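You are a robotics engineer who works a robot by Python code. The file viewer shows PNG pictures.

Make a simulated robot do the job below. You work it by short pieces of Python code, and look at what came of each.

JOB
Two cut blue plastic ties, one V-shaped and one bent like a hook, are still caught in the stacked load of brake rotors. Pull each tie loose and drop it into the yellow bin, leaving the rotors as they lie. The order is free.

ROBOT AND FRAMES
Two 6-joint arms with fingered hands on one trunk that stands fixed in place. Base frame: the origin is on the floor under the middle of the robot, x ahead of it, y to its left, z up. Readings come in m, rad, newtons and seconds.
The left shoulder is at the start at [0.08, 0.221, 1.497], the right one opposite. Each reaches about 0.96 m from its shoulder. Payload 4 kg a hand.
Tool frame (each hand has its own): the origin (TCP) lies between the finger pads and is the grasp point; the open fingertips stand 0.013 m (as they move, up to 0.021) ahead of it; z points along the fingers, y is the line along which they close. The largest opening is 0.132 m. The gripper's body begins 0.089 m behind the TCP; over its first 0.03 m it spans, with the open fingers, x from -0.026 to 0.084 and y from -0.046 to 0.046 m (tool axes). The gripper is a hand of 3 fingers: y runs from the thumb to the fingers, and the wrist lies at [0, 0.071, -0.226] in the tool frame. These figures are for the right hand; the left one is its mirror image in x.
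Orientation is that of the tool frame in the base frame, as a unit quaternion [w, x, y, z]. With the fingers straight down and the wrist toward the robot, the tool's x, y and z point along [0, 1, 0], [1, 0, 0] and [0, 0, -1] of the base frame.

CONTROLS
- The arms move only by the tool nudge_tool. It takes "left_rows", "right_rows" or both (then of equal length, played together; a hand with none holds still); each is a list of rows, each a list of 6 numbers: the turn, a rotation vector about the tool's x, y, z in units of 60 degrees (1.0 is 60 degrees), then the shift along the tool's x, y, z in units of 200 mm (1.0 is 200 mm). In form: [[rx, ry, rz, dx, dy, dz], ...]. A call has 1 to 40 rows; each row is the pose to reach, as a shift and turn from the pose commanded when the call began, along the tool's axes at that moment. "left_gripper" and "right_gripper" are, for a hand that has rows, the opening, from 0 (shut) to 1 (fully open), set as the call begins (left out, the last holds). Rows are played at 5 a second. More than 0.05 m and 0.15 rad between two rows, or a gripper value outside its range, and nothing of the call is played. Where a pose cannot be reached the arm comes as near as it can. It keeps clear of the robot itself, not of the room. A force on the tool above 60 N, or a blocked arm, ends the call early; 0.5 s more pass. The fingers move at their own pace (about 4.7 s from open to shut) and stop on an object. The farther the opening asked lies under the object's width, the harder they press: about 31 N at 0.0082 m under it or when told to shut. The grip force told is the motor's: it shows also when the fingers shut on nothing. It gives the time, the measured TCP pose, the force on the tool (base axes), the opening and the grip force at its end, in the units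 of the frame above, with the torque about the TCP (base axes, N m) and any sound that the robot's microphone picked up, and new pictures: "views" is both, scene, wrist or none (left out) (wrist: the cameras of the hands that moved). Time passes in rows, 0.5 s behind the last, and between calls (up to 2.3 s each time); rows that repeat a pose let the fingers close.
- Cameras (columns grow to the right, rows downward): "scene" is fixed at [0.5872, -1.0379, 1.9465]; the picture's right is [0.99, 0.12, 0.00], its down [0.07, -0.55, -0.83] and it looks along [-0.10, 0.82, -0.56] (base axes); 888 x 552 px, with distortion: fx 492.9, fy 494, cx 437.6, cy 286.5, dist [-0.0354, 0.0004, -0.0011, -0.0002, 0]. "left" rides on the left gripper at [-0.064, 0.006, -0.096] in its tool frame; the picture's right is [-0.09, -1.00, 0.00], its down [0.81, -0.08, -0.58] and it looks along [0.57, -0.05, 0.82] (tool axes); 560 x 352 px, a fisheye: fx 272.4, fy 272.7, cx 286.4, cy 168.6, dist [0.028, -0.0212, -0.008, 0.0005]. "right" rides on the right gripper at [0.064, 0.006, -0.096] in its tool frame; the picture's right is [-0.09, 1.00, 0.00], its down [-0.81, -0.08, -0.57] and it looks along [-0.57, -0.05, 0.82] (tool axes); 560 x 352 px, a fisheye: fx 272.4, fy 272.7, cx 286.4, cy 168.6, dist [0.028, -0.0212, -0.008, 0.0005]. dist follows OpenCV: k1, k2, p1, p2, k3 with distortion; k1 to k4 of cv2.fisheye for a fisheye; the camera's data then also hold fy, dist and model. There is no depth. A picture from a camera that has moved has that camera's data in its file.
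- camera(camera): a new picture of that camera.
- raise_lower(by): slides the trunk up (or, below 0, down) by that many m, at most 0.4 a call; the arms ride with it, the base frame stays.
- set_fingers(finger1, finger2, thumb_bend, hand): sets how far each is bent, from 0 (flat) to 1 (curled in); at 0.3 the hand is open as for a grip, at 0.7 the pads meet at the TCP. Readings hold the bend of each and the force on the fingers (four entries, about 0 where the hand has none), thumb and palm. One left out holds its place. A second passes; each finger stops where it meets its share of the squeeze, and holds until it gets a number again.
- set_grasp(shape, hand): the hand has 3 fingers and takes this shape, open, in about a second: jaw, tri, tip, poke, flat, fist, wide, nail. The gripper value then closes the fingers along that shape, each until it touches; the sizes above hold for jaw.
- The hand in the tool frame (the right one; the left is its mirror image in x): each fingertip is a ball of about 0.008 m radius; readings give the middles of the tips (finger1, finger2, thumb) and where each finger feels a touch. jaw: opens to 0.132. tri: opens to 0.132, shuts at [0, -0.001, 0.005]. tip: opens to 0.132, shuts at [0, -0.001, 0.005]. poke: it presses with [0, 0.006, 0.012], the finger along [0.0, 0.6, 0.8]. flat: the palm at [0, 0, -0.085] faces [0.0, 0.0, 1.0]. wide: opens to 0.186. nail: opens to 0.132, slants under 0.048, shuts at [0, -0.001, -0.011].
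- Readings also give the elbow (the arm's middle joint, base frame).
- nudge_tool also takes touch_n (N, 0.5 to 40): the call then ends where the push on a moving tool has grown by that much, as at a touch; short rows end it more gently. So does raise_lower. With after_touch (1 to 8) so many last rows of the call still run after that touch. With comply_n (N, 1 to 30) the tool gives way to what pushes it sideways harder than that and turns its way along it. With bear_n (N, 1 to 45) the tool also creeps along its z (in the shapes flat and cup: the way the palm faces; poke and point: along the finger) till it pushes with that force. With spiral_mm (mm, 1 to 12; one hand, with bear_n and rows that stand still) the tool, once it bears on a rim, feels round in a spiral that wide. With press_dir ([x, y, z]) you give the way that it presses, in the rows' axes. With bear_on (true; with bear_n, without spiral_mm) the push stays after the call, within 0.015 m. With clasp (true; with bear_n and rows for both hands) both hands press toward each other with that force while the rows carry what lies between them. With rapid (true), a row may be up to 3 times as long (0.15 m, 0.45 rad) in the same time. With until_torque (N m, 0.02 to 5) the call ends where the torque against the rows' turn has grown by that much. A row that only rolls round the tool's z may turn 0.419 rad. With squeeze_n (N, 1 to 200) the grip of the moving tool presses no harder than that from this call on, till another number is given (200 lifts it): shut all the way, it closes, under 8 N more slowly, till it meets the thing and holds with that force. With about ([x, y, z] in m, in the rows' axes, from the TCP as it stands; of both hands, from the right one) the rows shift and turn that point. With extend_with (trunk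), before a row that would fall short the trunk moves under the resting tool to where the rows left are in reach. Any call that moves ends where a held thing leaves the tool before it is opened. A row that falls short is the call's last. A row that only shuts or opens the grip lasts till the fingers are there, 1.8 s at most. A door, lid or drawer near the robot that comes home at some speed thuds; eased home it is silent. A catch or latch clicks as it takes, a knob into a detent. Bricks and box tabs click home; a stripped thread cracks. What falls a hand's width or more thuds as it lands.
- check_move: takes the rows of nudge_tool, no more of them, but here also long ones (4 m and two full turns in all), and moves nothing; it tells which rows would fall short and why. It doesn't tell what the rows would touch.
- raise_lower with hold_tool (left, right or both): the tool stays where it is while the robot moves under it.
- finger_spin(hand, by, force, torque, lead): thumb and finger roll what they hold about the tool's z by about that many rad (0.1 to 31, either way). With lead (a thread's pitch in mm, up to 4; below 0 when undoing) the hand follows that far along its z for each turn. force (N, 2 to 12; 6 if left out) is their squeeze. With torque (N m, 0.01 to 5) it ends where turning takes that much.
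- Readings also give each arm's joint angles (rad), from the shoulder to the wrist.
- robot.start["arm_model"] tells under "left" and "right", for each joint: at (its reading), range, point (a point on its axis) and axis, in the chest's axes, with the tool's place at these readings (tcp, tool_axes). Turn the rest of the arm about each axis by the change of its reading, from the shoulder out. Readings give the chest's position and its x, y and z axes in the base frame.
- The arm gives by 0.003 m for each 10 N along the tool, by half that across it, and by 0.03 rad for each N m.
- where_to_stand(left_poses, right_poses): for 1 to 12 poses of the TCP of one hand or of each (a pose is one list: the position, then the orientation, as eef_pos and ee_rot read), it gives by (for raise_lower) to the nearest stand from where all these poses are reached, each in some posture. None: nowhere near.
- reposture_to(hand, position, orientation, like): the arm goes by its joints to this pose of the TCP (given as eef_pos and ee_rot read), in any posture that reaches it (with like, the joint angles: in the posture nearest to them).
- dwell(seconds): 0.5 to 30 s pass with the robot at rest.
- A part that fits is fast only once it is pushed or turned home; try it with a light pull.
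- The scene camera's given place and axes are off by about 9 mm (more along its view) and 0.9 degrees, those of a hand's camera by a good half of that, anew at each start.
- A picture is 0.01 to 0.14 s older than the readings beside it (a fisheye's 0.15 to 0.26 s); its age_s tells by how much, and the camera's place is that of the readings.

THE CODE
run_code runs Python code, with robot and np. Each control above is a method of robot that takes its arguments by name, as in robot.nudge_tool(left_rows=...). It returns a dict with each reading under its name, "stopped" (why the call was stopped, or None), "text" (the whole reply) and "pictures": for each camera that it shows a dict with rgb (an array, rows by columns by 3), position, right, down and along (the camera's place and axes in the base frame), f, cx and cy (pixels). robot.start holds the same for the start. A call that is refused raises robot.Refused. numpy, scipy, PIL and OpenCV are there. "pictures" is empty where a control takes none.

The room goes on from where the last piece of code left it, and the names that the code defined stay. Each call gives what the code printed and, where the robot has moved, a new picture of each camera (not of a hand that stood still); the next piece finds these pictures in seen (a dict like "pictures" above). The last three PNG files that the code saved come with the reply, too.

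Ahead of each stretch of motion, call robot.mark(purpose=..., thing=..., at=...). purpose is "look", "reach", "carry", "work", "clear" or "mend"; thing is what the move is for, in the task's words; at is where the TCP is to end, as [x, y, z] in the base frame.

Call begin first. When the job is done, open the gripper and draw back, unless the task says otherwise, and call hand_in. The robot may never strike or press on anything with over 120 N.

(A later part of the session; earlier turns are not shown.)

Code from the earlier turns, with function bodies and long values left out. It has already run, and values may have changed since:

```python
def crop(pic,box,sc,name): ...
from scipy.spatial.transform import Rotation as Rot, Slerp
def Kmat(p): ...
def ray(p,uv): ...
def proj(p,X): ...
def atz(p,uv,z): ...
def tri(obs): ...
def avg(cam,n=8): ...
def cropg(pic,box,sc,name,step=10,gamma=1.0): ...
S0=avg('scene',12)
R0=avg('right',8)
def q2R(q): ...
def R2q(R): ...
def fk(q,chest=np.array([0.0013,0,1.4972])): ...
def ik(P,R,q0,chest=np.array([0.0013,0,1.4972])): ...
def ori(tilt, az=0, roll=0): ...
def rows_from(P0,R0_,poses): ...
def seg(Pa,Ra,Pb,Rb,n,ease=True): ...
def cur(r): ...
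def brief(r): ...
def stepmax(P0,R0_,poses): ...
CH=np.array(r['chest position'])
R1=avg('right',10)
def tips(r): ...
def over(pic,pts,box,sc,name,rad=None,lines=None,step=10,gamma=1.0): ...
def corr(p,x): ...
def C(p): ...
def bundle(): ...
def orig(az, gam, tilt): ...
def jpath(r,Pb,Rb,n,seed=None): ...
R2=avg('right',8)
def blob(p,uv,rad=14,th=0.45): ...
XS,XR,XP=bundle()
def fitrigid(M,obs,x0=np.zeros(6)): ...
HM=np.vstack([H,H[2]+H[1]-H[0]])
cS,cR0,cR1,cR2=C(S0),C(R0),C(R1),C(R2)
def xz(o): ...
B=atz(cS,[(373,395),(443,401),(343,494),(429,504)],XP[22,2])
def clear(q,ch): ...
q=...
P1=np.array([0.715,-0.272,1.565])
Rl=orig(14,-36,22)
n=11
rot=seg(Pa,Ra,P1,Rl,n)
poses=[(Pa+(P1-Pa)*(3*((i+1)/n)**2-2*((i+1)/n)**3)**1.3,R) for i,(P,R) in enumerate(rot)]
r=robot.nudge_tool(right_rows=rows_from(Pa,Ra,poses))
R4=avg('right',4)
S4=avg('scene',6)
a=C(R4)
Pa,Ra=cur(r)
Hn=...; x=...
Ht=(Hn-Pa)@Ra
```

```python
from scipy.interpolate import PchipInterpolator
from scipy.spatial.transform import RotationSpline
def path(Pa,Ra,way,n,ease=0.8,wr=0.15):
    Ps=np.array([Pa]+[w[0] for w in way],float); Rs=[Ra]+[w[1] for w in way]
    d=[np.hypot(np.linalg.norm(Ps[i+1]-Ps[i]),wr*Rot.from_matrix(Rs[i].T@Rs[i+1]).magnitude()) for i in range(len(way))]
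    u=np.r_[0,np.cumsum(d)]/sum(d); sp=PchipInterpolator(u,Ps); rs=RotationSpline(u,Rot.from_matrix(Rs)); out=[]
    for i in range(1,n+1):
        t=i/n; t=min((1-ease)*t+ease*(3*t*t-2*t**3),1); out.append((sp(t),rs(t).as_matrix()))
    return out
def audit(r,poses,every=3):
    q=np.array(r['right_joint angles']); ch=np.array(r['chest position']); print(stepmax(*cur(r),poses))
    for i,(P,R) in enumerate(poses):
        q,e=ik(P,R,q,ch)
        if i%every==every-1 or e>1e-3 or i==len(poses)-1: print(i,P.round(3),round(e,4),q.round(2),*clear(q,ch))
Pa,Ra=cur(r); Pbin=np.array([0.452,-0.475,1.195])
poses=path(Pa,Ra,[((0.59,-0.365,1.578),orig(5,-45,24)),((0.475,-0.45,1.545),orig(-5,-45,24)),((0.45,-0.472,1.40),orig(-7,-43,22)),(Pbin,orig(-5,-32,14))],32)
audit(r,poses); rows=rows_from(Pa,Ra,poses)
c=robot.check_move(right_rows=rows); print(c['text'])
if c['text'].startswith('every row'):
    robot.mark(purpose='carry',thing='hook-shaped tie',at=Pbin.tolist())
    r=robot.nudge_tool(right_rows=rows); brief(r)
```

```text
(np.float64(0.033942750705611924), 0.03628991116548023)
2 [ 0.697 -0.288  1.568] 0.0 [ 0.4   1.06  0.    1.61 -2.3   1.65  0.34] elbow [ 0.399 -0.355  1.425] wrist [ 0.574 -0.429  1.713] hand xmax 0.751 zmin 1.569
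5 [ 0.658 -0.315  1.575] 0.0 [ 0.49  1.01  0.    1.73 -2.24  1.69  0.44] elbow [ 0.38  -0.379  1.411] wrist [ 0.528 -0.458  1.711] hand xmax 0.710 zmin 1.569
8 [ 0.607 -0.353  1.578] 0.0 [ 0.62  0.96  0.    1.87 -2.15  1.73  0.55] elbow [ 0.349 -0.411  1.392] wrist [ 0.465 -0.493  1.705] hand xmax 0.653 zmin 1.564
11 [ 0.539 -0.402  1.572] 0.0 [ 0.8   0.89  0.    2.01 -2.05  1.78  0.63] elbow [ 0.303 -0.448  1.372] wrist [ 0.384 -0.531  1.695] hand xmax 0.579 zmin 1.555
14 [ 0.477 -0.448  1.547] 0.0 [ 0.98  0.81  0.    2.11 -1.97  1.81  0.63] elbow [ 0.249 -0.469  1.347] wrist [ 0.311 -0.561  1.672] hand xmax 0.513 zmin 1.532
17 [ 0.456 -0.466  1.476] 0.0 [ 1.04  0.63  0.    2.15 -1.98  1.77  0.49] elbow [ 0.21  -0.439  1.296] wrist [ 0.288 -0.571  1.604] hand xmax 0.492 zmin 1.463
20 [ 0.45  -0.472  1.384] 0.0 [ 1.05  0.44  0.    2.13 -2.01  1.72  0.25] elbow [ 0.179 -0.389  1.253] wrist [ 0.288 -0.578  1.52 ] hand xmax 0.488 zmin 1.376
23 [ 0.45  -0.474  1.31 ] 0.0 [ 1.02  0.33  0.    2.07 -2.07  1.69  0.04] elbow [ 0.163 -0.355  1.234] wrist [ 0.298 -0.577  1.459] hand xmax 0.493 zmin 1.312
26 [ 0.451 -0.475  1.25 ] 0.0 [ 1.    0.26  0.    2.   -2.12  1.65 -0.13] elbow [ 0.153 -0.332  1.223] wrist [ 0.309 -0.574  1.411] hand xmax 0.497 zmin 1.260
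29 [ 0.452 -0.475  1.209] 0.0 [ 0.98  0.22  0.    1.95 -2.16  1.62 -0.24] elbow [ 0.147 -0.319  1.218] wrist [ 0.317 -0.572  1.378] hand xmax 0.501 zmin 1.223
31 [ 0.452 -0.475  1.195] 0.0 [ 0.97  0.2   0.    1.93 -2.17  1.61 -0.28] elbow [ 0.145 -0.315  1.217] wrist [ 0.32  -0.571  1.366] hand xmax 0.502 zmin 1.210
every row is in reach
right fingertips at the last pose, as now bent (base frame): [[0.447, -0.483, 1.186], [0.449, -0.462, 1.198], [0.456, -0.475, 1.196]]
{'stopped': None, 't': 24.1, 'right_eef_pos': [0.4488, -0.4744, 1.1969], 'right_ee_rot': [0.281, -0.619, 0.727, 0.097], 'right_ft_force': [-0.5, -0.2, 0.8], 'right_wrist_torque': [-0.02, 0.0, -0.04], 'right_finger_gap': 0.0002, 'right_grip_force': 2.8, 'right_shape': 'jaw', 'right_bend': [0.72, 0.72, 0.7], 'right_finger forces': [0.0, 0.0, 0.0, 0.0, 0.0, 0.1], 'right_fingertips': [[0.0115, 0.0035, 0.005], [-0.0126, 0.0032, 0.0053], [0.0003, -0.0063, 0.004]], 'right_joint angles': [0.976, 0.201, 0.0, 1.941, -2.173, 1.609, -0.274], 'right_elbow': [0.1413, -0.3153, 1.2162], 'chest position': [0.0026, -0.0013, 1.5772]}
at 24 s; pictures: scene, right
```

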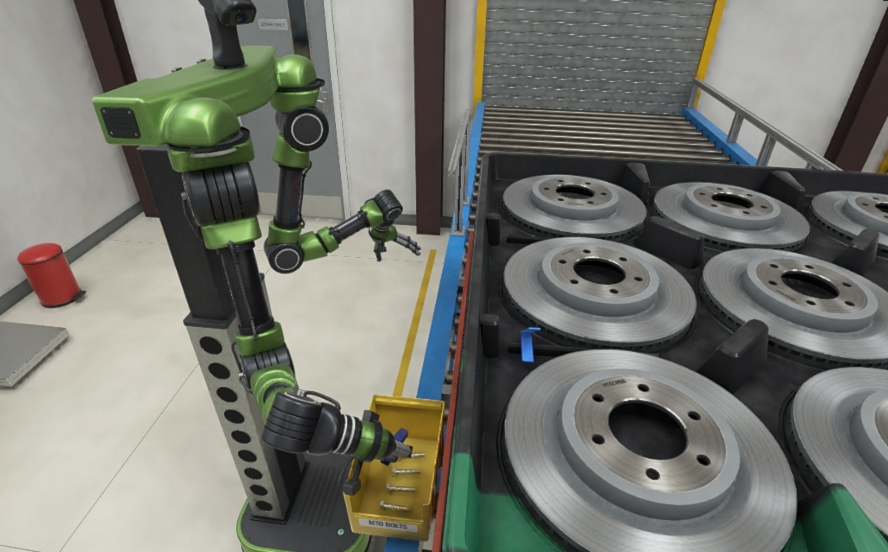

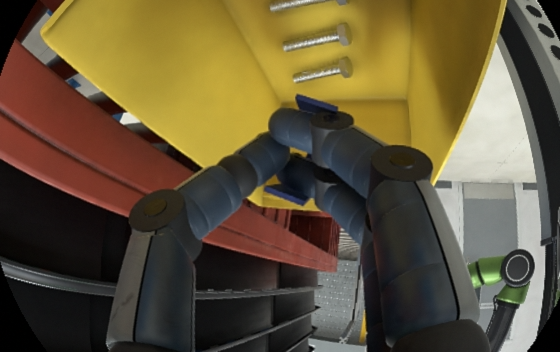

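```python
Pa,Ra=cur(r); Pd=np.array([0.449,-0.472,1.185])
poses=path(Pa,Ra,[(Pd,orig(-5,-17,5))],8); audit(r,poses,4)
robot.mark(purpose='clear',thing='hook-shaped tie',at=Pd.tolist())
r=robot.nudge_tool(right_rows=rows_from(Pa,Ra,poses),right_gripper=0.42); print(r['text'][r['text'].find('right_eef_pos'):],r['stopped'])
R5=avg('right',4); S5=avg('scene',6)
cropg(S5,(330,380,490,552),6,'a.png')
crop(R5,(0,0,560,352),2.2,'b.png')
```

```text
(np.float64(0.002086777686597686), 0.05245155650439055)
3 [ 0.449 -0.473  1.191] 0.0 [ 0.91  0.2   0.    1.98 -2.31  1.65 -0.31] elbow [ 0.15  -0.311  1.218] wrist [ 0.334 -0.55   1.383] hand xmax 0.504 zmin 1.216
7 [ 0.449 -0.472  1.185] 0.0 [ 0.84  0.21  0.    2.01 -2.45  1.68 -0.36] elbow [ 0.157 -0.307  1.218] wrist [ 0.354 -0.528  1.394] hand xmax 0.510 zmin 1.220
right_eef_pos: [0.4497, -0.4721, 1.1855]
right_ee_rot: [0.139, -0.663, 0.732, 0.068]
right_ft_force: [-0.3, 0.0, 0.6]
right_wrist_torque: [0.02, -0.02, 0.02]
right_finger_gap: 0.0556
right_grip_force: 0.1
right_shape: jaw
right_bend: [0.53, 0.53, 0.53]
right_finger forces: [0.1, 0.0, 0.0, 0.0, 0.1, 0.0]
right_fingertips: [[0.012, 0.0364, 0.0055], [-0.0116, 0.0349, 0.0048], [-0.0002, -0.0376, 0.004]]
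right_joint angles: [0.845, 0.209, 0.0, 2.014, -2.447, 1.686, -0.354]
right_elbow: [0.1574, -0.3068, 1.2184]
right joints allow a turn about the tool's z of: [0.524, -0.873]
trunk travel left (down, up): [-0.829, 0.011]
chest position: [0.0029, -0.0011, 1.5772]
chest axes: [[1.0, 0.0, -0.0012], [0.0, 1.0, 0.0006], [0.0012, -0.0006, 1.0]] None
at 26 s; pictures: scene, right, a.png, b.png
```

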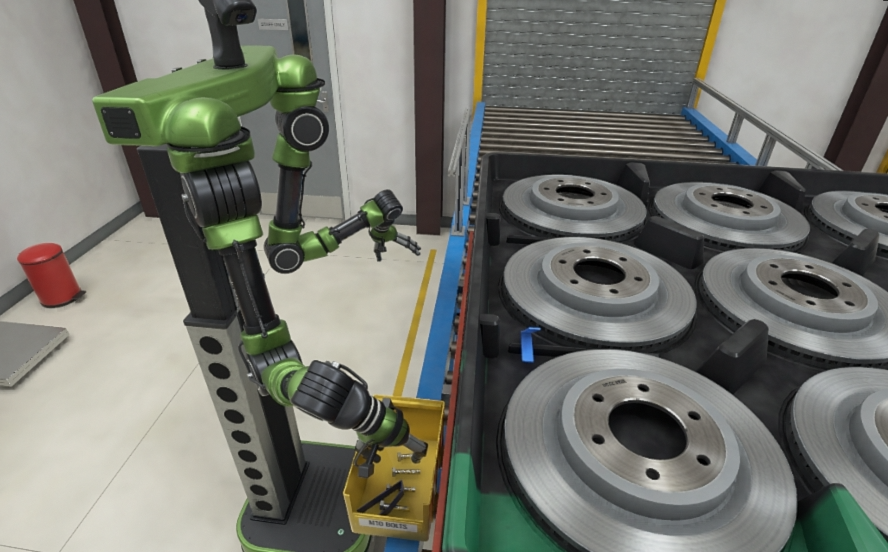

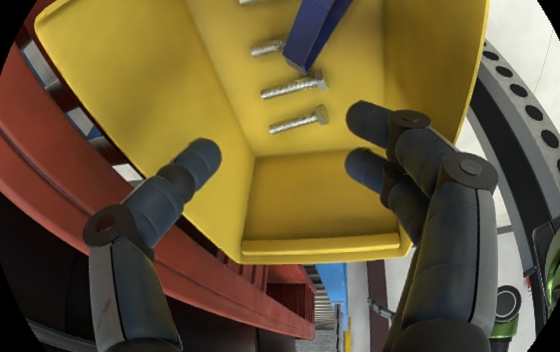

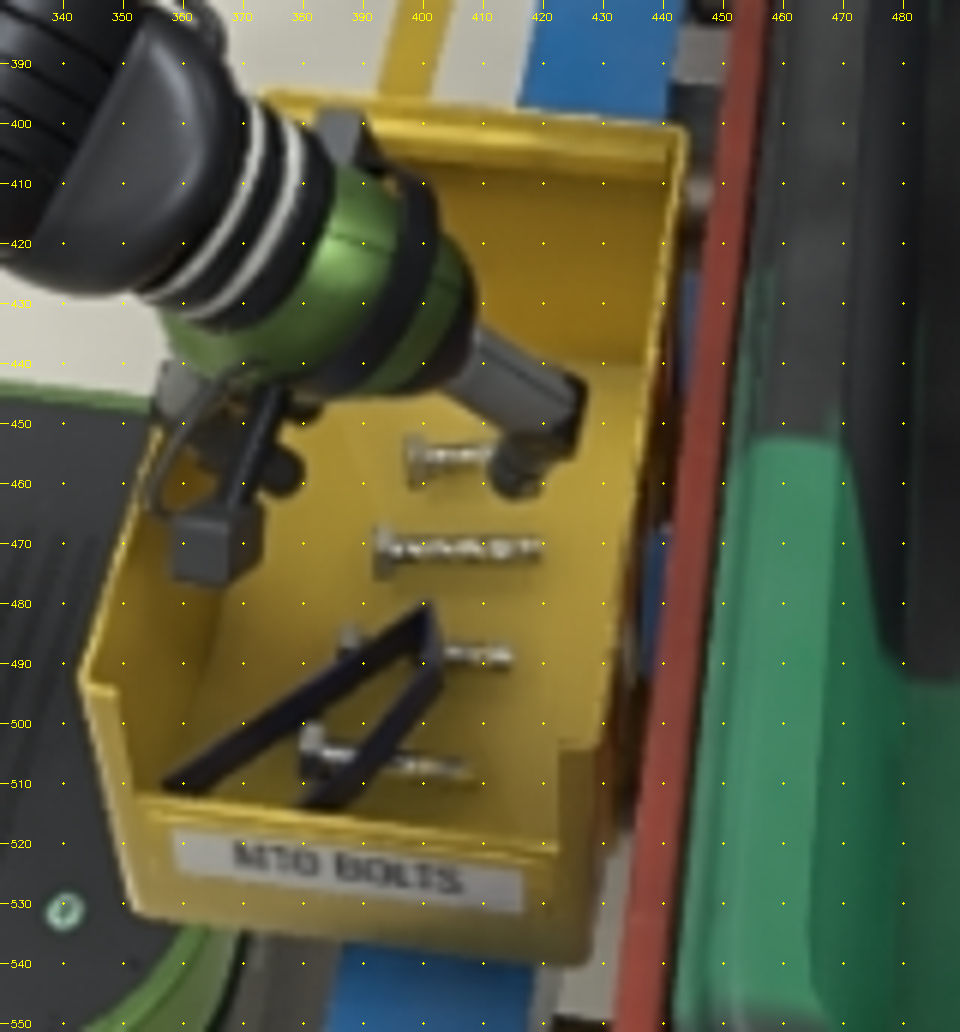

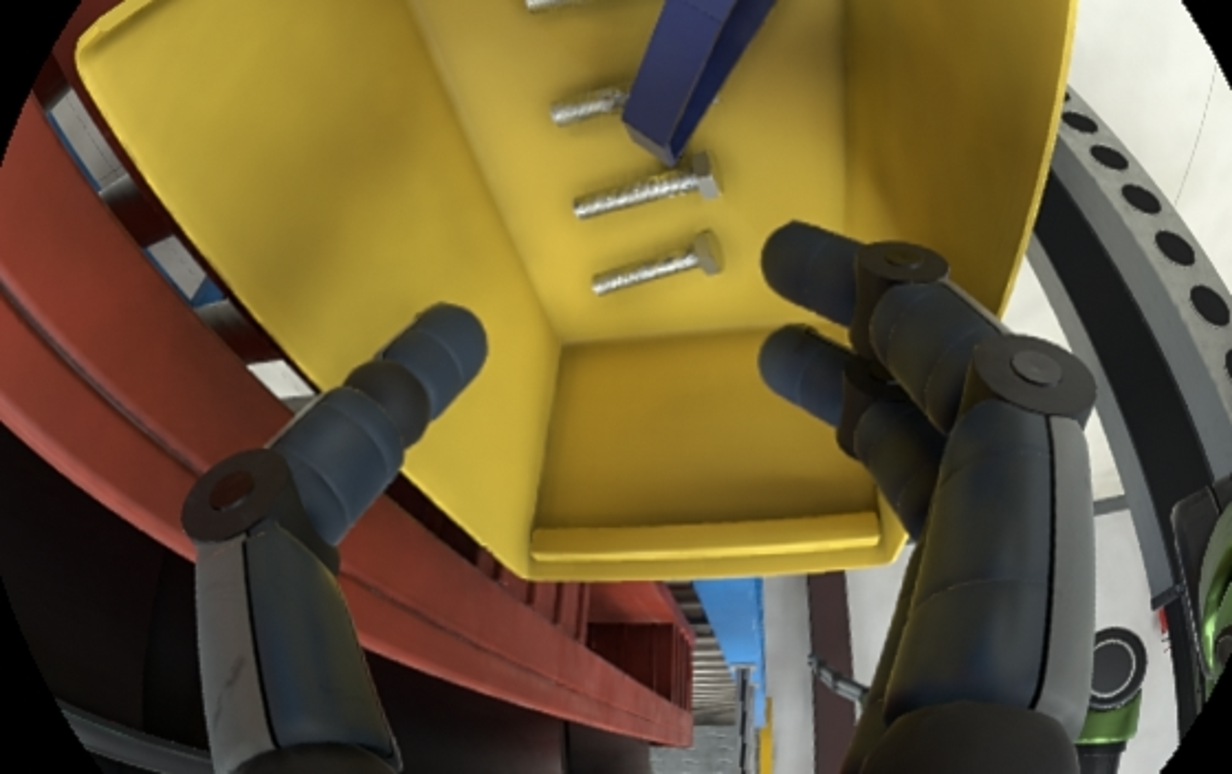

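```python
Vb=atz(cS,[(521.8,360.5),(533.3,361.3),(520.6,331),(531,331.8)],1.4325); print(Vb)
tipV=(XP[20]+XP[21])/2; apex=(Vb[2]+Vb[3])/2; dV=apex-tipV; print(tipV,apex,np.linalg.norm(dV)); dV/=np.linalg.norm(dV); print(dV,np.degrees(np.arcsin(-dV[2])))
print('post',atz(cS,[(479,314),(498,316),(496,324),(480,323)],1.482),'rib',atz(cS,[(509,343),(508,347),(560,345),(560,349.5)],1.431))
def oV(beta,delta,eps=0):
    ex=np.array([1.,0,0]); ex=ex-dV*(ex@dV); ex/=np.linalg.norm(ex); n=np.cross(ex,dV)
    b=np.radians(beta); z=np.cos(b)*ex+np.sin(b)*dV; y=-n
    return Rot.from_rotvec(-ex*np.radians(delta)).as_matrix()@Rot.from_rotvec(dV*np.radians(eps)).as_matrix()@np.stack([np.cross(y,z),y,z],1)
# spheres on the hand (opening about 0.04)
def line(a,b,rad,k=4): return [(*(np.array(a)+(np.array(b)-np.array(a))*t),rad) for t in np.linspace(0,1,k)]
SP=[]
for xx in(-.012,.012): SP+=line((xx,.029,.005),(xx,.04,-.018),.009)+line((xx,.04,-.018),(xx,.047,-.05),.011)+line((xx,.047,-.05),(xx,.032,-.098),.013)
SP+=line((0,-.03,.004),(0,-.053,-.048),.01)+line((0,-.053,-.048),(0,-.032,-.095),.013)+line((0,-.022,-.113),(0,.022,-.113),.036)+[(.068,.006,-.1,.018)]+line((0,.0,-.145),(0,.03,-.178),.045)+[(0,.071,-.226,.06)]
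SP=np.array(SP)
def dbox(X,a,b): return np.linalg.norm(np.maximum(np.maximum(np.array(a)-X,X-np.array(b)),0),axis=1)
def dcyl(X,c,rad,zt): return np.hypot(np.maximum(np.linalg.norm(X[:,:2]-c,axis=1)-rad,0),np.maximum(X[:,2]-zt,0))
def gap(q,ch):
    P,R,pt=fk(q,ch); A=np.array(line(pt[3],pt[4],.06)+line(pt[4],pt[5],.045,6)+line(pt[1],pt[3],.055,6))
    X=np.vstack([SP[:,:3]@R.T+P,A[:,:3]]); rad=np.r_[SP[:,3],A[:,3]]
    D={'rim':dbox(X,(.555,-.85,1.2),(.588,.35,1.487)),'post':dbox(X,(.58,-.445,1.2),(.617,-.41,1.484)),'floor':dbox(X,(.555,-.85,1),(1.7,.35,1.432)),'pallet':dbox(X,(.535,-.85,0),(1.7,.35,1.235)),
       'rot':np.min([dcyl(X,c,a,z) for c in((.796,-.615),(.791,-.255)) for a,z in((.172,1.452),(.1,1.479))],0),
       'bin':np.min([dbox(X,(.372,-.57,1.06),(.377,-.332,1.185)),dbox(X,(.518,-.57,1.06),(.523,-.332,1.185)),dbox(X,(.372,-.347,1.06),(.523,-.332,1.185)),dbox(X,(.372,-.59,1.0),(.523,-.332,1.085))],0)}
    k=min(D,key=lambda k:(D[k]-rad).min()); return k,round((D[k]-rad).min(),3),int(np.argmin(D[k]-rad))
GV=tipV+dV*0.02
for beta in (45,55,65,80):
  for delta,eps in ((0,0),(8,0),(15,0),(8,-8),(15,10)):
    R=oV(beta,delta,eps); P=GV-R[:,2]*0.004
    q,e=ik(P,R,[0.7,0.9,0,1.6,-1.8,1.8,-1.0],CH); q2,e2=ik(P+[0,0,0.1],R,q,CH)
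    print(beta,delta,eps,round(e,3),q.round(2),gap(q,CH),'up',round(e2,3),q2[5].round(2),R[:,1].round(2))
```

```text
[[ 0.6533 -0.466   1.4325]
 [ 0.6709 -0.4656  1.4325]
 [ 0.6529 -0.3939  1.4325]
 [ 0.67   -0.3938  1.4325]]
[ 0.6641 -0.4684  1.4987] [ 0.6615 -0.3939  1.4325] 0.09971422354237312
[-0.0264  0.7474 -0.6639] 41.59820827394997
post [[ 0.5825 -0.422   1.482 ]
 [ 0.6122 -0.4233  1.482 ]
 [ 0.6095 -0.4438  1.482 ]
 [ 0.5851 -0.4445  1.482 ]] rib [[ 0.6339 -0.4252  1.431 ]
 [ 0.6323 -0.4353  1.431 ]
 [ 0.7155 -0.4198  1.431 ]
 [ 0.7146 -0.4309  1.431 ]]
45 0 0 0.0 [ 0.76  0.82  0.    1.45 -1.35  1.65 -1.32] ('rim', np.float64(-0.003), 10) up 0.0 1.62 [ 0.   -0.66 -0.75]
45 8 0 0.0 [ 0.75  0.85  0.    1.48 -1.44  1.72 -1.35] ('rim', np.float64(0.004), 10) up 0.0 1.7 [ 0.   -0.76 -0.65]
45 15 0 0.0 [ 0.74  0.86  0.    1.52 -1.51  1.78 -1.38] ('rim', np.float64(0.009), 9) up 0.0 1.76 [ 0.01 -0.83 -0.55]
45 8 -8 0.0 [ 0.76  0.87  0.    1.39 -1.34  1.78 -1.48] ('rim', np.float64(0.004), 10) up 0.0 1.75 [ 0.14 -0.75 -0.64]
45 15 10 0.0 [ 0.72  0.85  0.    1.62 -1.66  1.72 -1.23] ('rim', np.float64(0.008), 9) up 0.0 1.73 [-0.17 -0.83 -0.54]
55 0 0 0.0 [ 0.75  0.94  0.    1.27 -1.34  1.79 -1.27] ('rim', np.float64(0.01), 10) up 0.0 1.75 [ 0.   -0.66 -0.75]
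55 8 0 0.0 [ 0.73  0.96  0.    1.31 -1.43  1.84 -1.3 ] ('rot', np.float64(0.013), 12) up 0.0 1.82 [ 0.   -0.76 -0.65]
55 15 0 0.0 [ 0.72  0.97  0.    1.36 -1.51  1.9  -1.32] ('rot', np.float64(0.015), 12) up 0.0 1.89 [ 0.01 -0.83 -0.55]
55 8 -8 0.0 [ 0.74  0.98  0.    1.22 -1.35  1.91 -1.42] ('rot', np.float64(0.013), 12) up 0.0 1.88 [ 0.14 -0.75 -0.64]
55 15 10 0.0 [ 0.7   0.95  0.    1.46 -1.63  1.83 -1.16] ('rot', np.float64(0.016), 12) up 0.0 1.84 [-0.17 -0.83 -0.54]
65 0 0 0.0 [ 0.73  1.06  0.    1.06 -1.33  1.92 -1.25] ('rot', np.float64(0.009), 16) up 0.0 1.89 [ 0.   -0.66 -0.75]
65 8 0 0.0 [ 0.71  1.08  0.    1.11 -1.43  1.97 -1.26] ('rot', np.float64(0.012), 12) up 0.0 1.95 [ 0.   -0.76 -0.65]
65 15 0 0.001 [ 0.69  1.08  0.    1.17 -1.52  2.01 -1.27] ('rot', np.float64(0.014), 12) up 0.0 2.0 [ 0.01 -0.83 -0.55]
65 8 -8 0.007 [ 0.71  1.08  0.    1.06 -1.37  2.01 -1.37] ('rot', np.float64(0.013), 12) up 0.002 2.01 [ 0.14 -0.75 -0.64]
65 15 10 0.0 [ 0.69  1.06  0.    1.26 -1.61  1.94 -1.12] ('rot', np.float64(0.014), 12) up 0.0 1.94 [-0.17 -0.83 -0.54]
80 0 0 0.021 [ 0.7   1.18  0.    0.83 -1.35  2.01 -1.19] ('rim', np.float64(0.009), 49) up 0.017 2.01 [ 0.   -0.66 -0.75]
80 8 0 0.029 [ 0.68  1.16  0.    0.94 -1.44  2.01 -1.17] ('rot', np.float64(0.014), 13) up 0.026 2.01 [ 0.   -0.76 -0.65]
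80 15 0 0.037 [ 0.67  1.15  0.    1.02 -1.53  2.01 -1.16] ('rot', np.float64(0.014), 12) up 0.036 2.01 [ 0.01 -0.83 -0.55]
80 8 -8 0.045 [ 0.69  1.13  0.    0.98 -1.39  2.01 -1.24] ('rot', np.float64(0.016), 16) up 0.041 2.01 [ 0.14 -0.75 -0.64]
80 15 10 0.018 [ 0.66  1.18  0.    1.   -1.6   2.01 -1.07] ('rot', np.float64(0.013), 12) up 0.018 2.01 [-0.17 -0.83 -0.54]
at 26 s; pictures: none, as the robot has not moved
```

```python
RV=oV(56,8,0); PV=GV-RV[:,2]*0.004
Ppre=PV-RV[:,2]*0.02-dV*0.028
print(PV,Ppre)
def audit2(r,poses,every=2):
    q=np.array(r['right_joint angles']); ch=np.array(r['chest position']); print(stepmax(*cur(r),poses)); m=1
    for i,(P,R) in enumerate(poses):
        q,e=ik(P,R,q,ch); g=gap(q,ch); m=min(m,g[1])
        if i%every==every-1 or e>1e-3 or i==len(poses)-1: print(i,P.round(3),round(e,4),q.round(2),g)
    return m
Pa,Ra=cur(r)
sl=Slerp([0,1],Rot.from_matrix([Ra,RV]))
Rm1=Rot.from_euler('y',-14,degrees=True).as_matrix()@sl(0.35).as_matrix()
Rm2=Rot.from_euler('y',-14,degrees=True).as_matrix()@sl(0.75).as_matrix()
Rm3=Rot.from_euler('y',-5,degrees=True).as_matrix()@sl(0.95).as_matrix()
poses=path(Pa,Ra,[((0.452,-0.478,1.36),Rm1),((0.495,-0.485,1.52),Rm2),((0.59,-0.49,1.555),Rm3),(Ppre,RV)],22)
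print(audit2(r,poses+seg(Ppre,RV,PV,RV,4)))
rows=rows_from(Pa,Ra,poses)
print(robot.check_move(right_rows=rows_from(Pa,Ra,poses+[(PV,RV)]))['text'])
```

```text
[ 0.6614 -0.4556  1.488 ] [ 0.6514 -0.4875  1.5194]
(np.float64(0.035848081840385106), 0.12971459555715123)
1 [ 0.45  -0.473  1.204] 0.0 [ 0.86  0.21  0.    2.04 -2.38  1.69 -0.38] ('bin', np.float64(0.029), 16)
3 [ 0.45  -0.474  1.237] 0.0 [ 0.91  0.23  0.    2.09 -2.25  1.7  -0.43] ('pallet', np.float64(0.046), 24)
5 [ 0.45  -0.475  1.284] 0.0 [ 0.97  0.27  0.    2.14 -2.06  1.71 -0.48] ('rim', np.float64(0.062), 28)
7 [ 0.451 -0.477  1.338] 0.0 [ 1.03  0.33  0.    2.16 -1.83  1.71 -0.55] ('rim', np.float64(0.068), 24)
9 [ 0.456 -0.48   1.401] 0.0 [ 1.07  0.43  0.    2.13 -1.61  1.69 -0.63] ('rim', np.float64(0.069), 24)
11 [ 0.471 -0.482  1.47 ] 0.0 [ 1.06  0.58  0.    2.05 -1.43  1.69 -0.72] ('rim', np.float64(0.059), 24)
13 [ 0.494 -0.485  1.519] 0.0 [ 1.02  0.73  0.    1.91 -1.3   1.72 -0.84] ('rim', np.float64(0.048), 12)
15 [ 0.546 -0.489  1.547] 0.0 [ 0.93  0.89  0.    1.67 -1.27  1.79 -0.99] ('rim', np.float64(0.028), 0)
17 [ 0.599 -0.49   1.554] 0.0 [ 0.85  1.01  0.    1.44 -1.31  1.85 -1.12] ('rim', np.float64(0.031), 0)
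19 [ 0.633 -0.489  1.536] 0.0 [ 0.8   1.04  0.    1.29 -1.36  1.88 -1.22] ('rim', np.float64(0.027), 4)
21 [ 0.651 -0.488  1.519] 0.0 [ 0.78  1.06  0.    1.21 -1.4   1.89 -1.28] ('rim', np.float64(0.026), 8)
23 [ 0.656 -0.472  1.504] 0.0 [ 0.75  1.01  0.    1.26 -1.41  1.87 -1.28] ('rim', np.float64(0.021), 8)
25 [ 0.661 -0.456  1.488] 0.0 [ 0.73  0.97  0.    1.3  -1.43  1.85 -1.29] ('rot', np.float64(0.013), 12)
0.013
every row is in reach
right fingertips at the last pose, as now bent (base frame): [[0.675, -0.485, 1.465], [0.655, -0.476, 1.456], [0.664, -0.426, 1.508]]
at 26 s; pictures: scene
```

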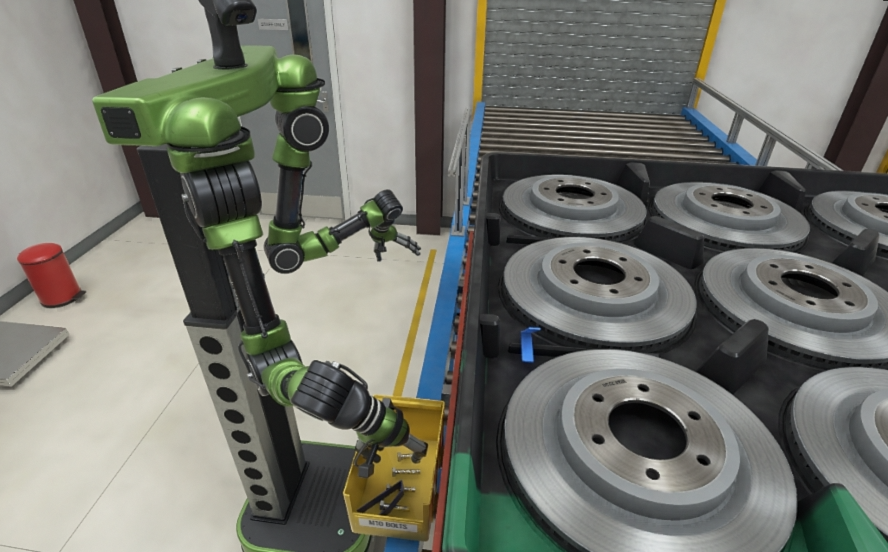

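```python
poses=path(Pa,Ra,[((0.452,-0.478,1.36),Rm1),((0.495,-0.485,1.525),Rm2),((0.59,-0.49,1.561),Rm3),(Ppre,RV)],22)
print(stepmax(Pa,Ra,poses))
robot.mark(purpose='reach',thing='V-shaped tie',at=PV.tolist())
r=robot.nudge_tool(right_rows=rows_from(Pa,Ra,poses),right_gripper=0.28); brief(r); r6=r
R6=avg('right',8); S6=avg('scene',6)
VL=[[Vb[0],Vb[2],XP[20],XP[21],Vb[3],Vb[1],Vb[0]]]
over(C(R6),list(tips(r)),(180,30,420,230),5,'a.png',0.008,VL)
over(C(S6),list(tips(r)),(460,270,580,390),8,'b.png',0.008,VL)
```

```text
(np.float64(0.036582331385106415), 0.12896649507157362)
{'stopped': None, 't': 31.0, 'right_eef_pos': [0.6523, -0.4899, 1.5188], 'right_ee_rot': [-0.331, 0.901, -0.096, 0.262], 'right_ft_force': [-0.1, 0.5, 0.7], 'right_wrist_torque': [0.01, 0.0, -0.02], 'right_finger_gap': 0.0386, 'right_grip_force': 0.1, 'right_shape': 'jaw', 'right_bend': [0.59, 0.59, 0.58], 'right_finger forces': [0.0, 0.0, 0.1, 0.0, 0.1, 0.1], 'right_fingertips': [[0.0116, 0.0268, 0.0047], [-0.0116, 0.0272, 0.0045], [-0.0008, -0.0278, 0.0037]], 'right_joint angles': [0.78, 1.059, 0.0, 1.22, -1.395, 1.89, -1.272], 'right_elbow': [0.3237, -0.4657, 1.4277], 'chest position': [0.0024, -0.001, 1.576]}
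at 31 s; pictures: scene, right, a.png, b.png
```

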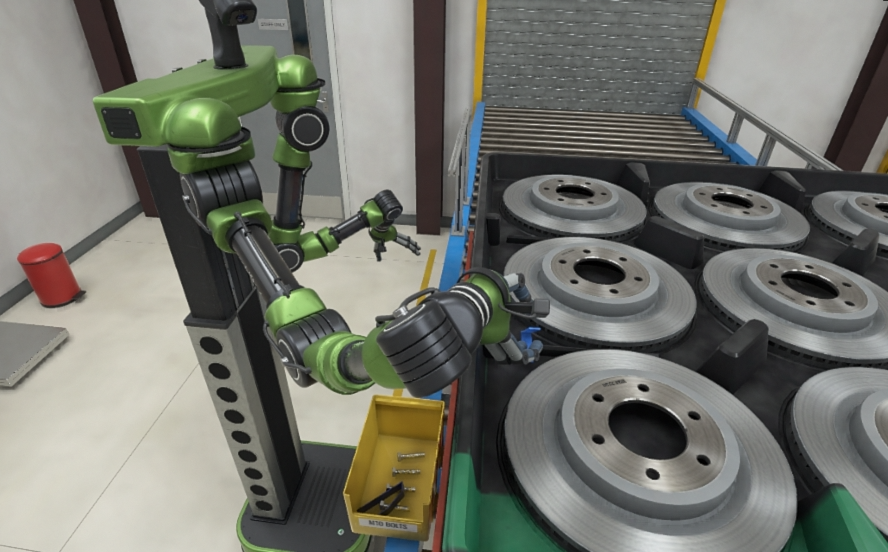

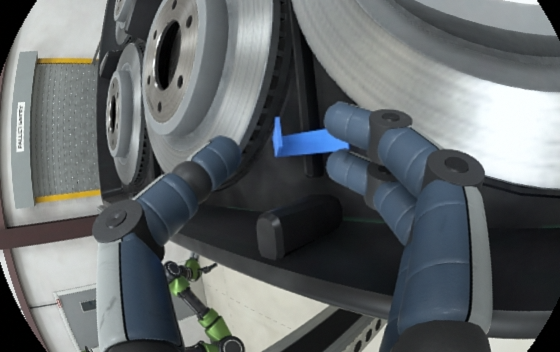

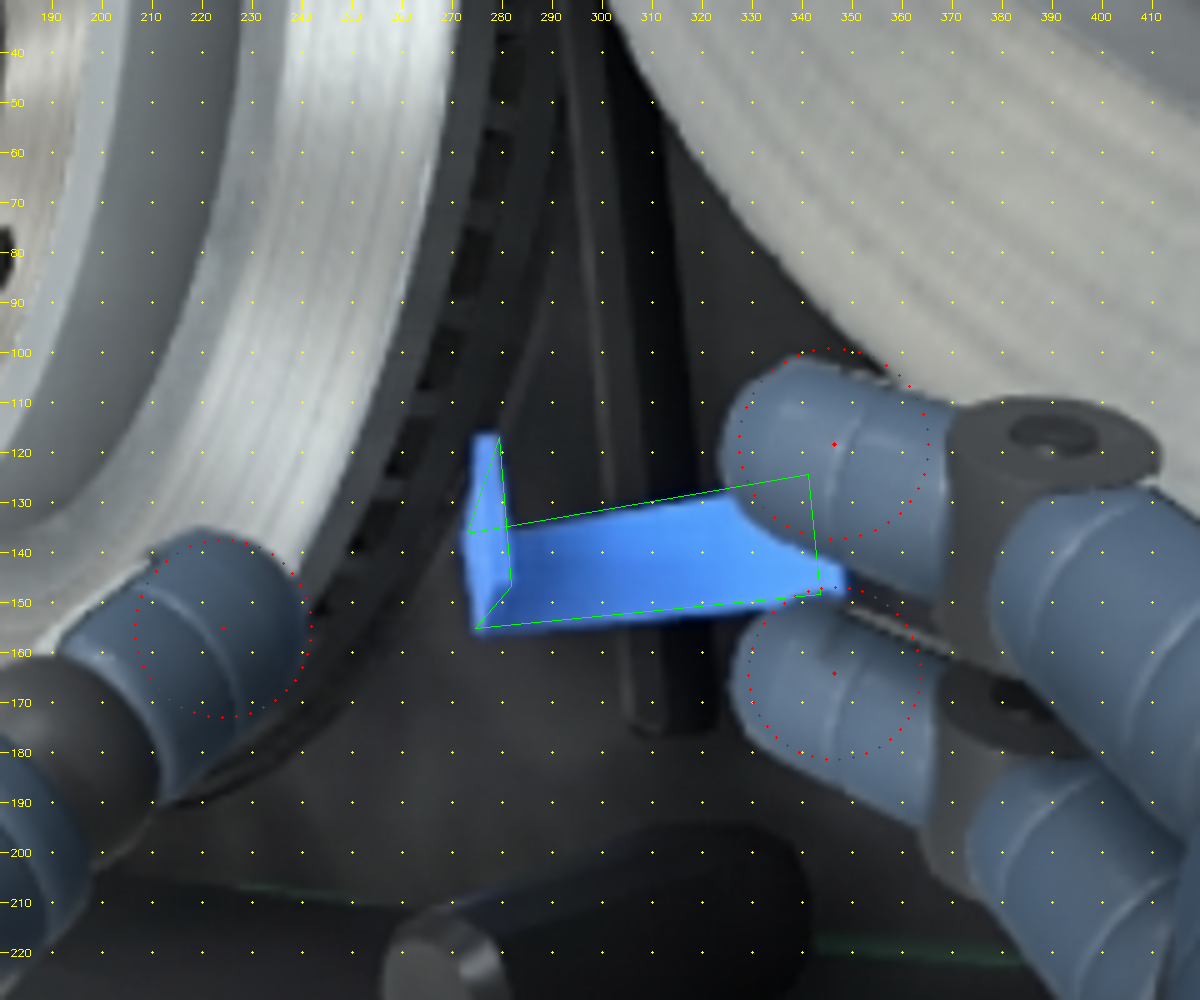

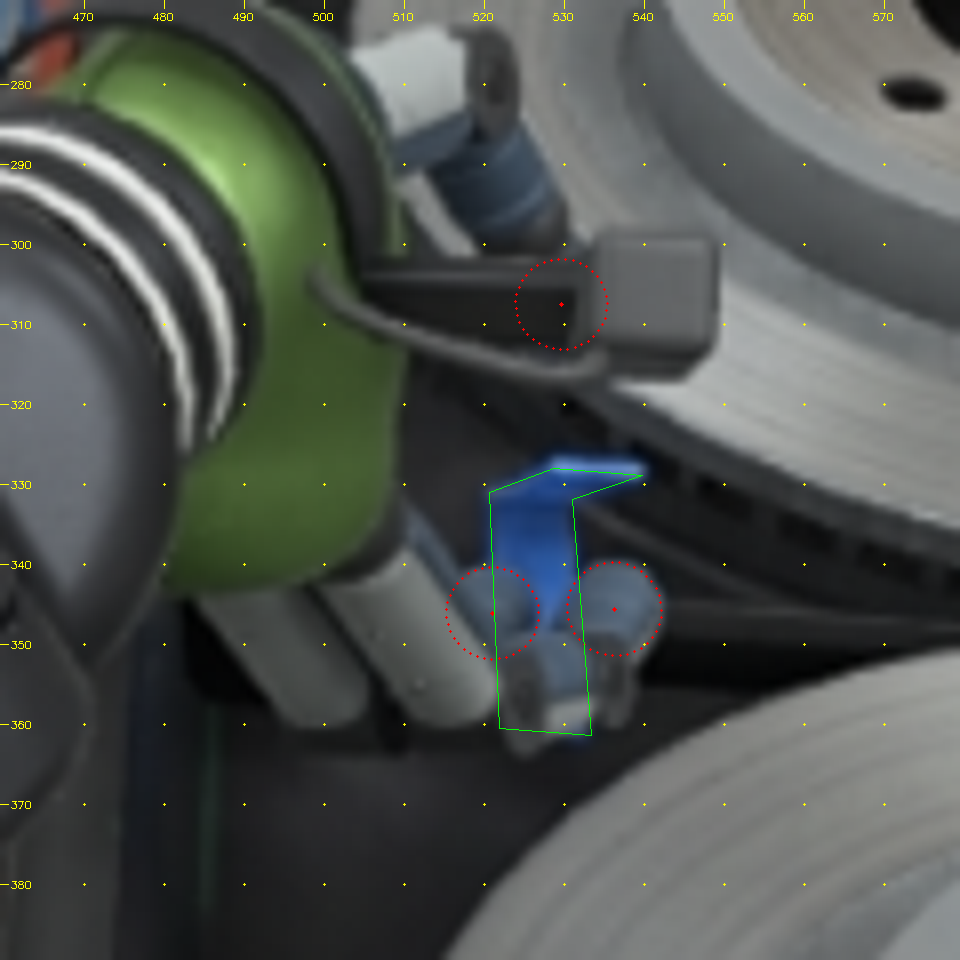

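```python
Pa,Ra=cur(r)
GV=tipV+dV*0.021; PV=GV-RV[:,2]*0.0042+np.array([0.0003,0,0])
robot.mark(purpose='reach',thing='V-shaped tie',at=PV.tolist())
# rows count from the commanded pose; aim midway between commanded and measured start
r=robot.nudge_tool(right_rows=rows_from((Pa+Ppre)/2,Ra,seg((Pa+Ppre)/2,Ra,PV,RV,5))); brief(r)
P,R=cur(r); print('leg in tool frame',(GV-P)@R,dV@R, P-PV)
R7=avg('right',6); S7=avg('scene',6)
if r['stopped'] is None and np.linalg.norm(P-PV)<0.003 and abs(P[0]-PV[0])<0.0015:
    r=robot.nudge_tool(right_rows=[[0]*6],right_gripper=0.0,squeeze_n=8); print(r['text'][r['text'].find('right_eef_pos'):],r['stopped'])
R8=avg('right',6); S8=avg('scene',6)
over(C(R7),[],(180,30,420,230),4,'a.png',0.008,VL)
over(C(R8),[],(180,30,420,230),5,'b.png',0.008,VL)
over(C(S8),[],(460,270,580,390),8,'c.png',0.008,VL)
```

```text
{'stopped': None, 't': 33.3, 'right_eef_pos': [0.6624, -0.4545, 1.4865], 'right_ee_rot': [-0.332, 0.901, -0.095, 0.264], 'right_ft_force': [0.7, -0.2, 0.0], 'right_wrist_torque': [0.0, -0.02, -0.03], 'right_finger_gap': 0.0386, 'right_grip_force': 0.0, 'right_shape': 'jaw', 'right_bend': [0.59, 0.59, 0.58], 'right_finger forces': [0.1, 0.0, 0.1, 0.0, 0.1, 0.0], 'right_fingertips': [[0.0116, 0.0268, 0.0047], [-0.0116, 0.0272, 0.0045], [-0.0008, -0.0278, 0.0037]], 'right_joint angles': [0.73, 0.962, 0.0, 1.319, -1.428, 1.848, -1.281], 'right_elbow': [0.3255, -0.4412, 1.3919], 'chest position': [0.0023, -0.0009, 1.576]}
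leg in tool frame [-0.0004 -0.0002  0.0027] [-0.5548 -0.1392  0.8203] [ 0.0008  0.0005 -0.001 ]
right_eef_pos: [0.6622, -0.4547, 1.4861]
right_ee_rot: [-0.332, 0.901, -0.095, 0.264]
right_ft_force: [-0.1, 0.0, -0.1]
right_mean force: [0.05, -0.18, 0.03]
right_wrist_torque: [0.03, 0.03, 0.01]
right_finger_gap: 0.0001
right_grip_force: 4.8
right_shape: jaw
right_bend: [0.72, 0.71, 0.72]
right_finger forces: [0.0, 1.5, 0.0, 0.1, 2.8, 0.1]
right_fingertips: [[0.012, 0.003, 0.0051], [-0.0116, 0.0059, 0.0038], [-0.0001, -0.0063, 0.004]]
right_touch: [-, [-0.0068, 0.0009, 0.0038], [-0.0016, -0.0014, 0.0041]]
right_joint angles: [0.73, 0.962, 0.0, 1.318, -1.428, 1.848, -1.281]
right_elbow: [0.3255, -0.4412, 1.3919]
right joints allow a turn about the tool's z of: [2.618, -0.175]
trunk travel left (down, up): [-0.829, 0.011]
chest position: [0.0023, -0.0009, 1.576]
chest axes: [[1.0, 0.0, -0.0019], [0.0, 1.0, 0.0011], [0.0019, -0.0011, 1.0]] None
at 36 s; pictures: scene, right, a.png, b.png, c.png
```

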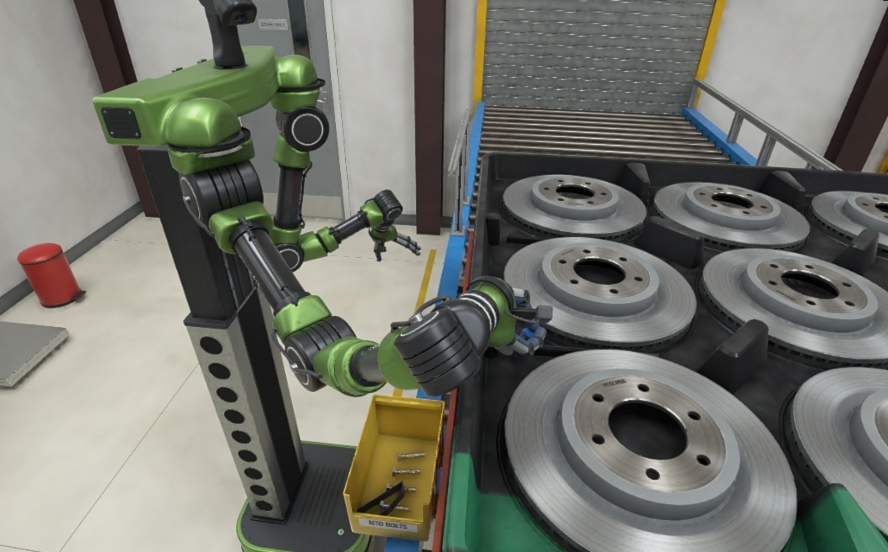

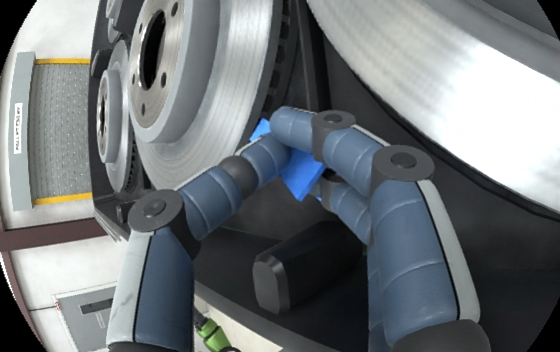

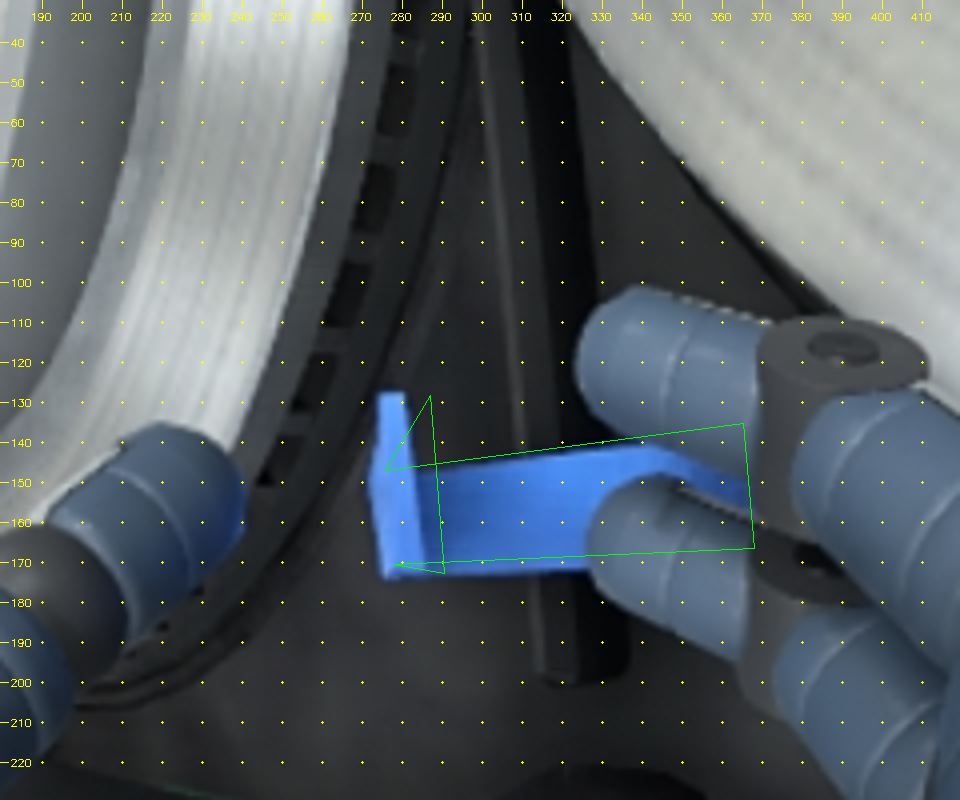

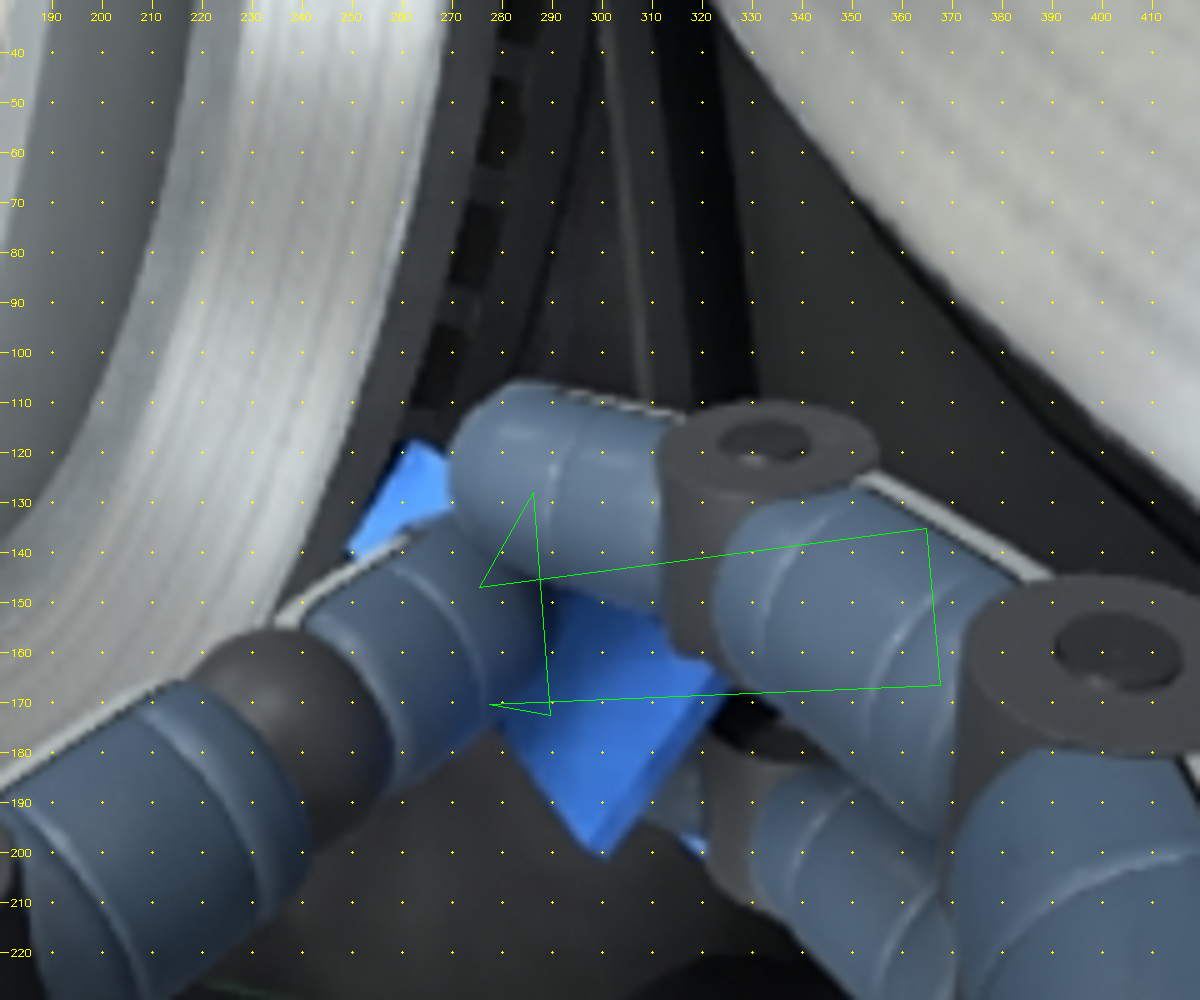

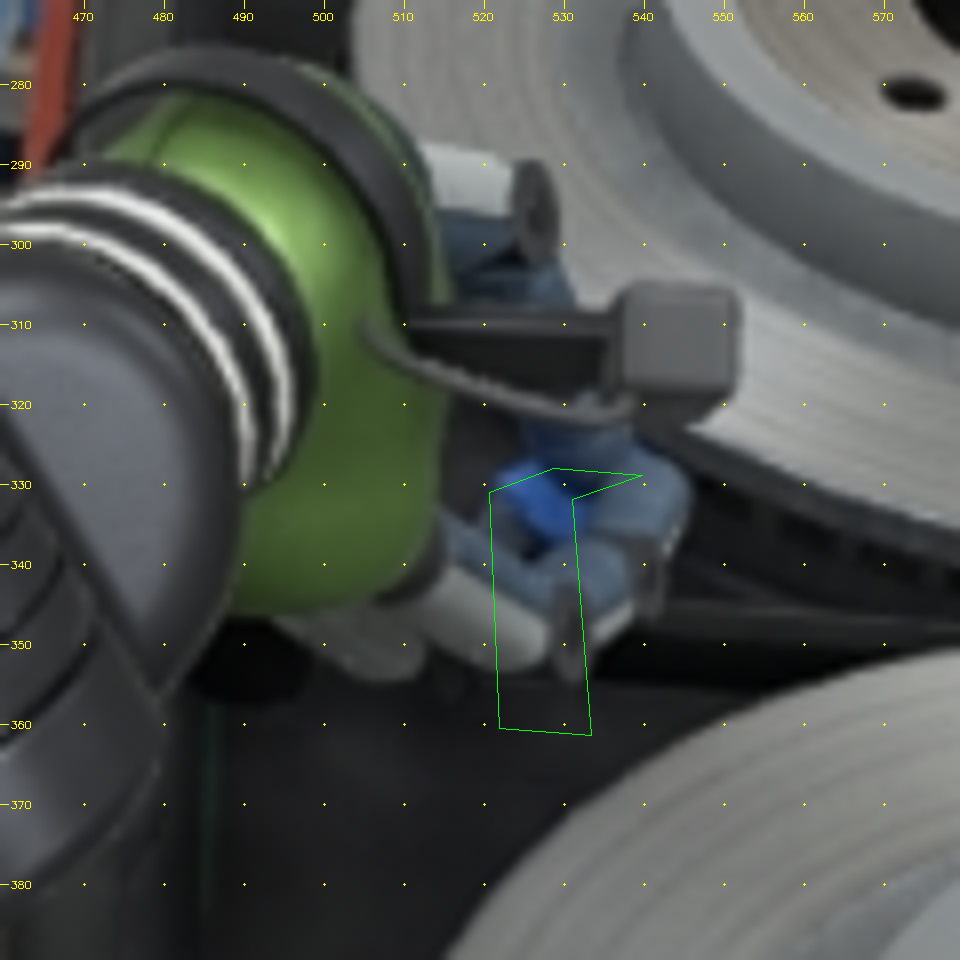

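```python
c6,c7=C(R6),C(R7)
VM=np.array([tri([(cS,(521.8,360.5)),(c6,(349,148.5))])[0],Vb[1],tri([(cS,(520.6,331)),(c6,(274.5,156)),(c7,(276,173.5))])[0],tri([(cS,(531,331.8)),(c6,(272.5,136.5)),(c7,(272.5,148))])[0],
  tri([(cS,(528.5,328)),(cR1,(513,140.5)),(c7,(283,172))])[0],tri([(cS,(540,328.8)),(cR1,(507,125.5)),(c7,(277.5,127.5))])[0]])
VM[1]=VM[0]+VM[3]-VM[2]; print(VM)
a,b=C(R8),C(S8)
Vn,x=fitrigid(VM,[(a,5,(323,165)),(a,4,(299,201)),(a,3,(262.5,118)),(a,2,(249,139.5)),(b,4,(521.5,330))]); print(x);print(Vn)
Pa,Ra=cur(r); Vt=(Vn-Pa)@Ra; print(Vt)
Pup=np.array([0.655,-0.46,1.575])
for ang in (0,):
  for k in (1.0,0.75,0.5,0.3):
    R=Rot.from_euler('y',-8,degrees=True).as_matrix()@sl(k).as_matrix()
    for P in [(0.452,-0.465,1.20),(0.452,-0.465,1.175)]:
        q,e=ik(np.array(P),R,[1,0.2,0,2,-1.8,1.7,-1],CH); X=Vt@R.T+P; print(k,P,round(e,3),q.round(2),gap(q,CH),X.min(0).round(3),X.max(0).round(3))
```

```text
[[ 0.6525 -0.4753  1.4408]
 [ 0.671  -0.4639  1.4312]
 [ 0.6519 -0.3981  1.437 ]
 [ 0.6704 -0.3867  1.4274]
 [ 0.6561 -0.4674  1.4995]
 [ 0.6723 -0.4671  1.4997]]
[ 1.1  0.8 -1.1 -1.2 -1.  -2.   1.1  2.2 -0.7 -0.6]
[-0.0056  0.0073  0.0008  0.3173  0.34   -0.6685]
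[[ 0.6256 -0.4483  1.4415]
 [ 0.6446 -0.4463  1.4274]
 [ 0.6744 -0.3893  1.4519]
 [ 0.6934 -0.3872  1.4379]
 [ 0.6453 -0.4674  1.4942]
 [ 0.6574 -0.4761  1.4879]]
[[-0.0514  0.0239  0.0124]
 [-0.0419  0.0315  0.0327]
 [-0.0264 -0.0276  0.0643]
 [-0.0169 -0.02    0.0846]
 [-0.0065  0.0044 -0.0212]
 [ 0.0041  0.0151 -0.0154]]
1.0 (0.452, -0.465, 1.2) 0.037 [ 1.05  0.2   0.    1.67 -1.43  2.01 -1.78] ('bin', np.float64(0.025), 9) [ 0.422 -0.486  1.139] [ 0.49  -0.398  1.206]
1.0 (0.452, -0.465, 1.175) 0.039 [ 1.05  0.19  0.    1.62 -1.47  2.01 -1.86] ('bin', np.float64(0.006), 35) [ 0.422 -0.486  1.114] [ 0.49  -0.398  1.181]
0.75 (0.452, -0.465, 1.2) 0.0 [ 1.07  0.2   0.    1.74 -1.51  1.93 -1.49] ('bin', np.float64(0.013), 8) [ 0.414 -0.484  1.145] [ 0.496 -0.403  1.209]
0.75 (0.452, -0.465, 1.175) 0.0 [ 1.07  0.18  0.    1.68 -1.54  1.94 -1.56] ('bin', np.float64(0.001), 9) [ 0.414 -0.484  1.12 ] [ 0.496 -0.403  1.184]
0.5 (0.452, -0.465, 1.2) 0.0 [ 1.04  0.14  0.    1.9  -1.72  1.73 -1.15] ('bin', np.float64(0.014), 8) [ 0.414 -0.481  1.146] [ 0.499 -0.409  1.214]
0.5 (0.452, -0.465, 1.175) 0.0 [ 1.04  0.12  0.    1.85 -1.73  1.72 -1.22] ('bin', np.float64(-0.001), 8) [ 0.414 -0.481  1.121] [ 0.499 -0.409  1.189]
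0.3 (0.452, -0.465, 1.2) 0.0 [ 0.99  0.12  0.    2.01 -1.94  1.62 -0.85] ('bin', np.float64(0.02), 5) [ 0.419 -0.477  1.14 ] [ 0.499 -0.415  1.217]
0.3 (0.452, -0.465, 1.175) 0.0 [ 0.99  0.09  0.    1.96 -1.95  1.6  -0.92] ('bin', np.float64(0.002), 8) [ 0.419 -0.477  1.115] [ 0.499 -0.415  1.192]
at 36 s; pictures: none, as the robot has not moved
```

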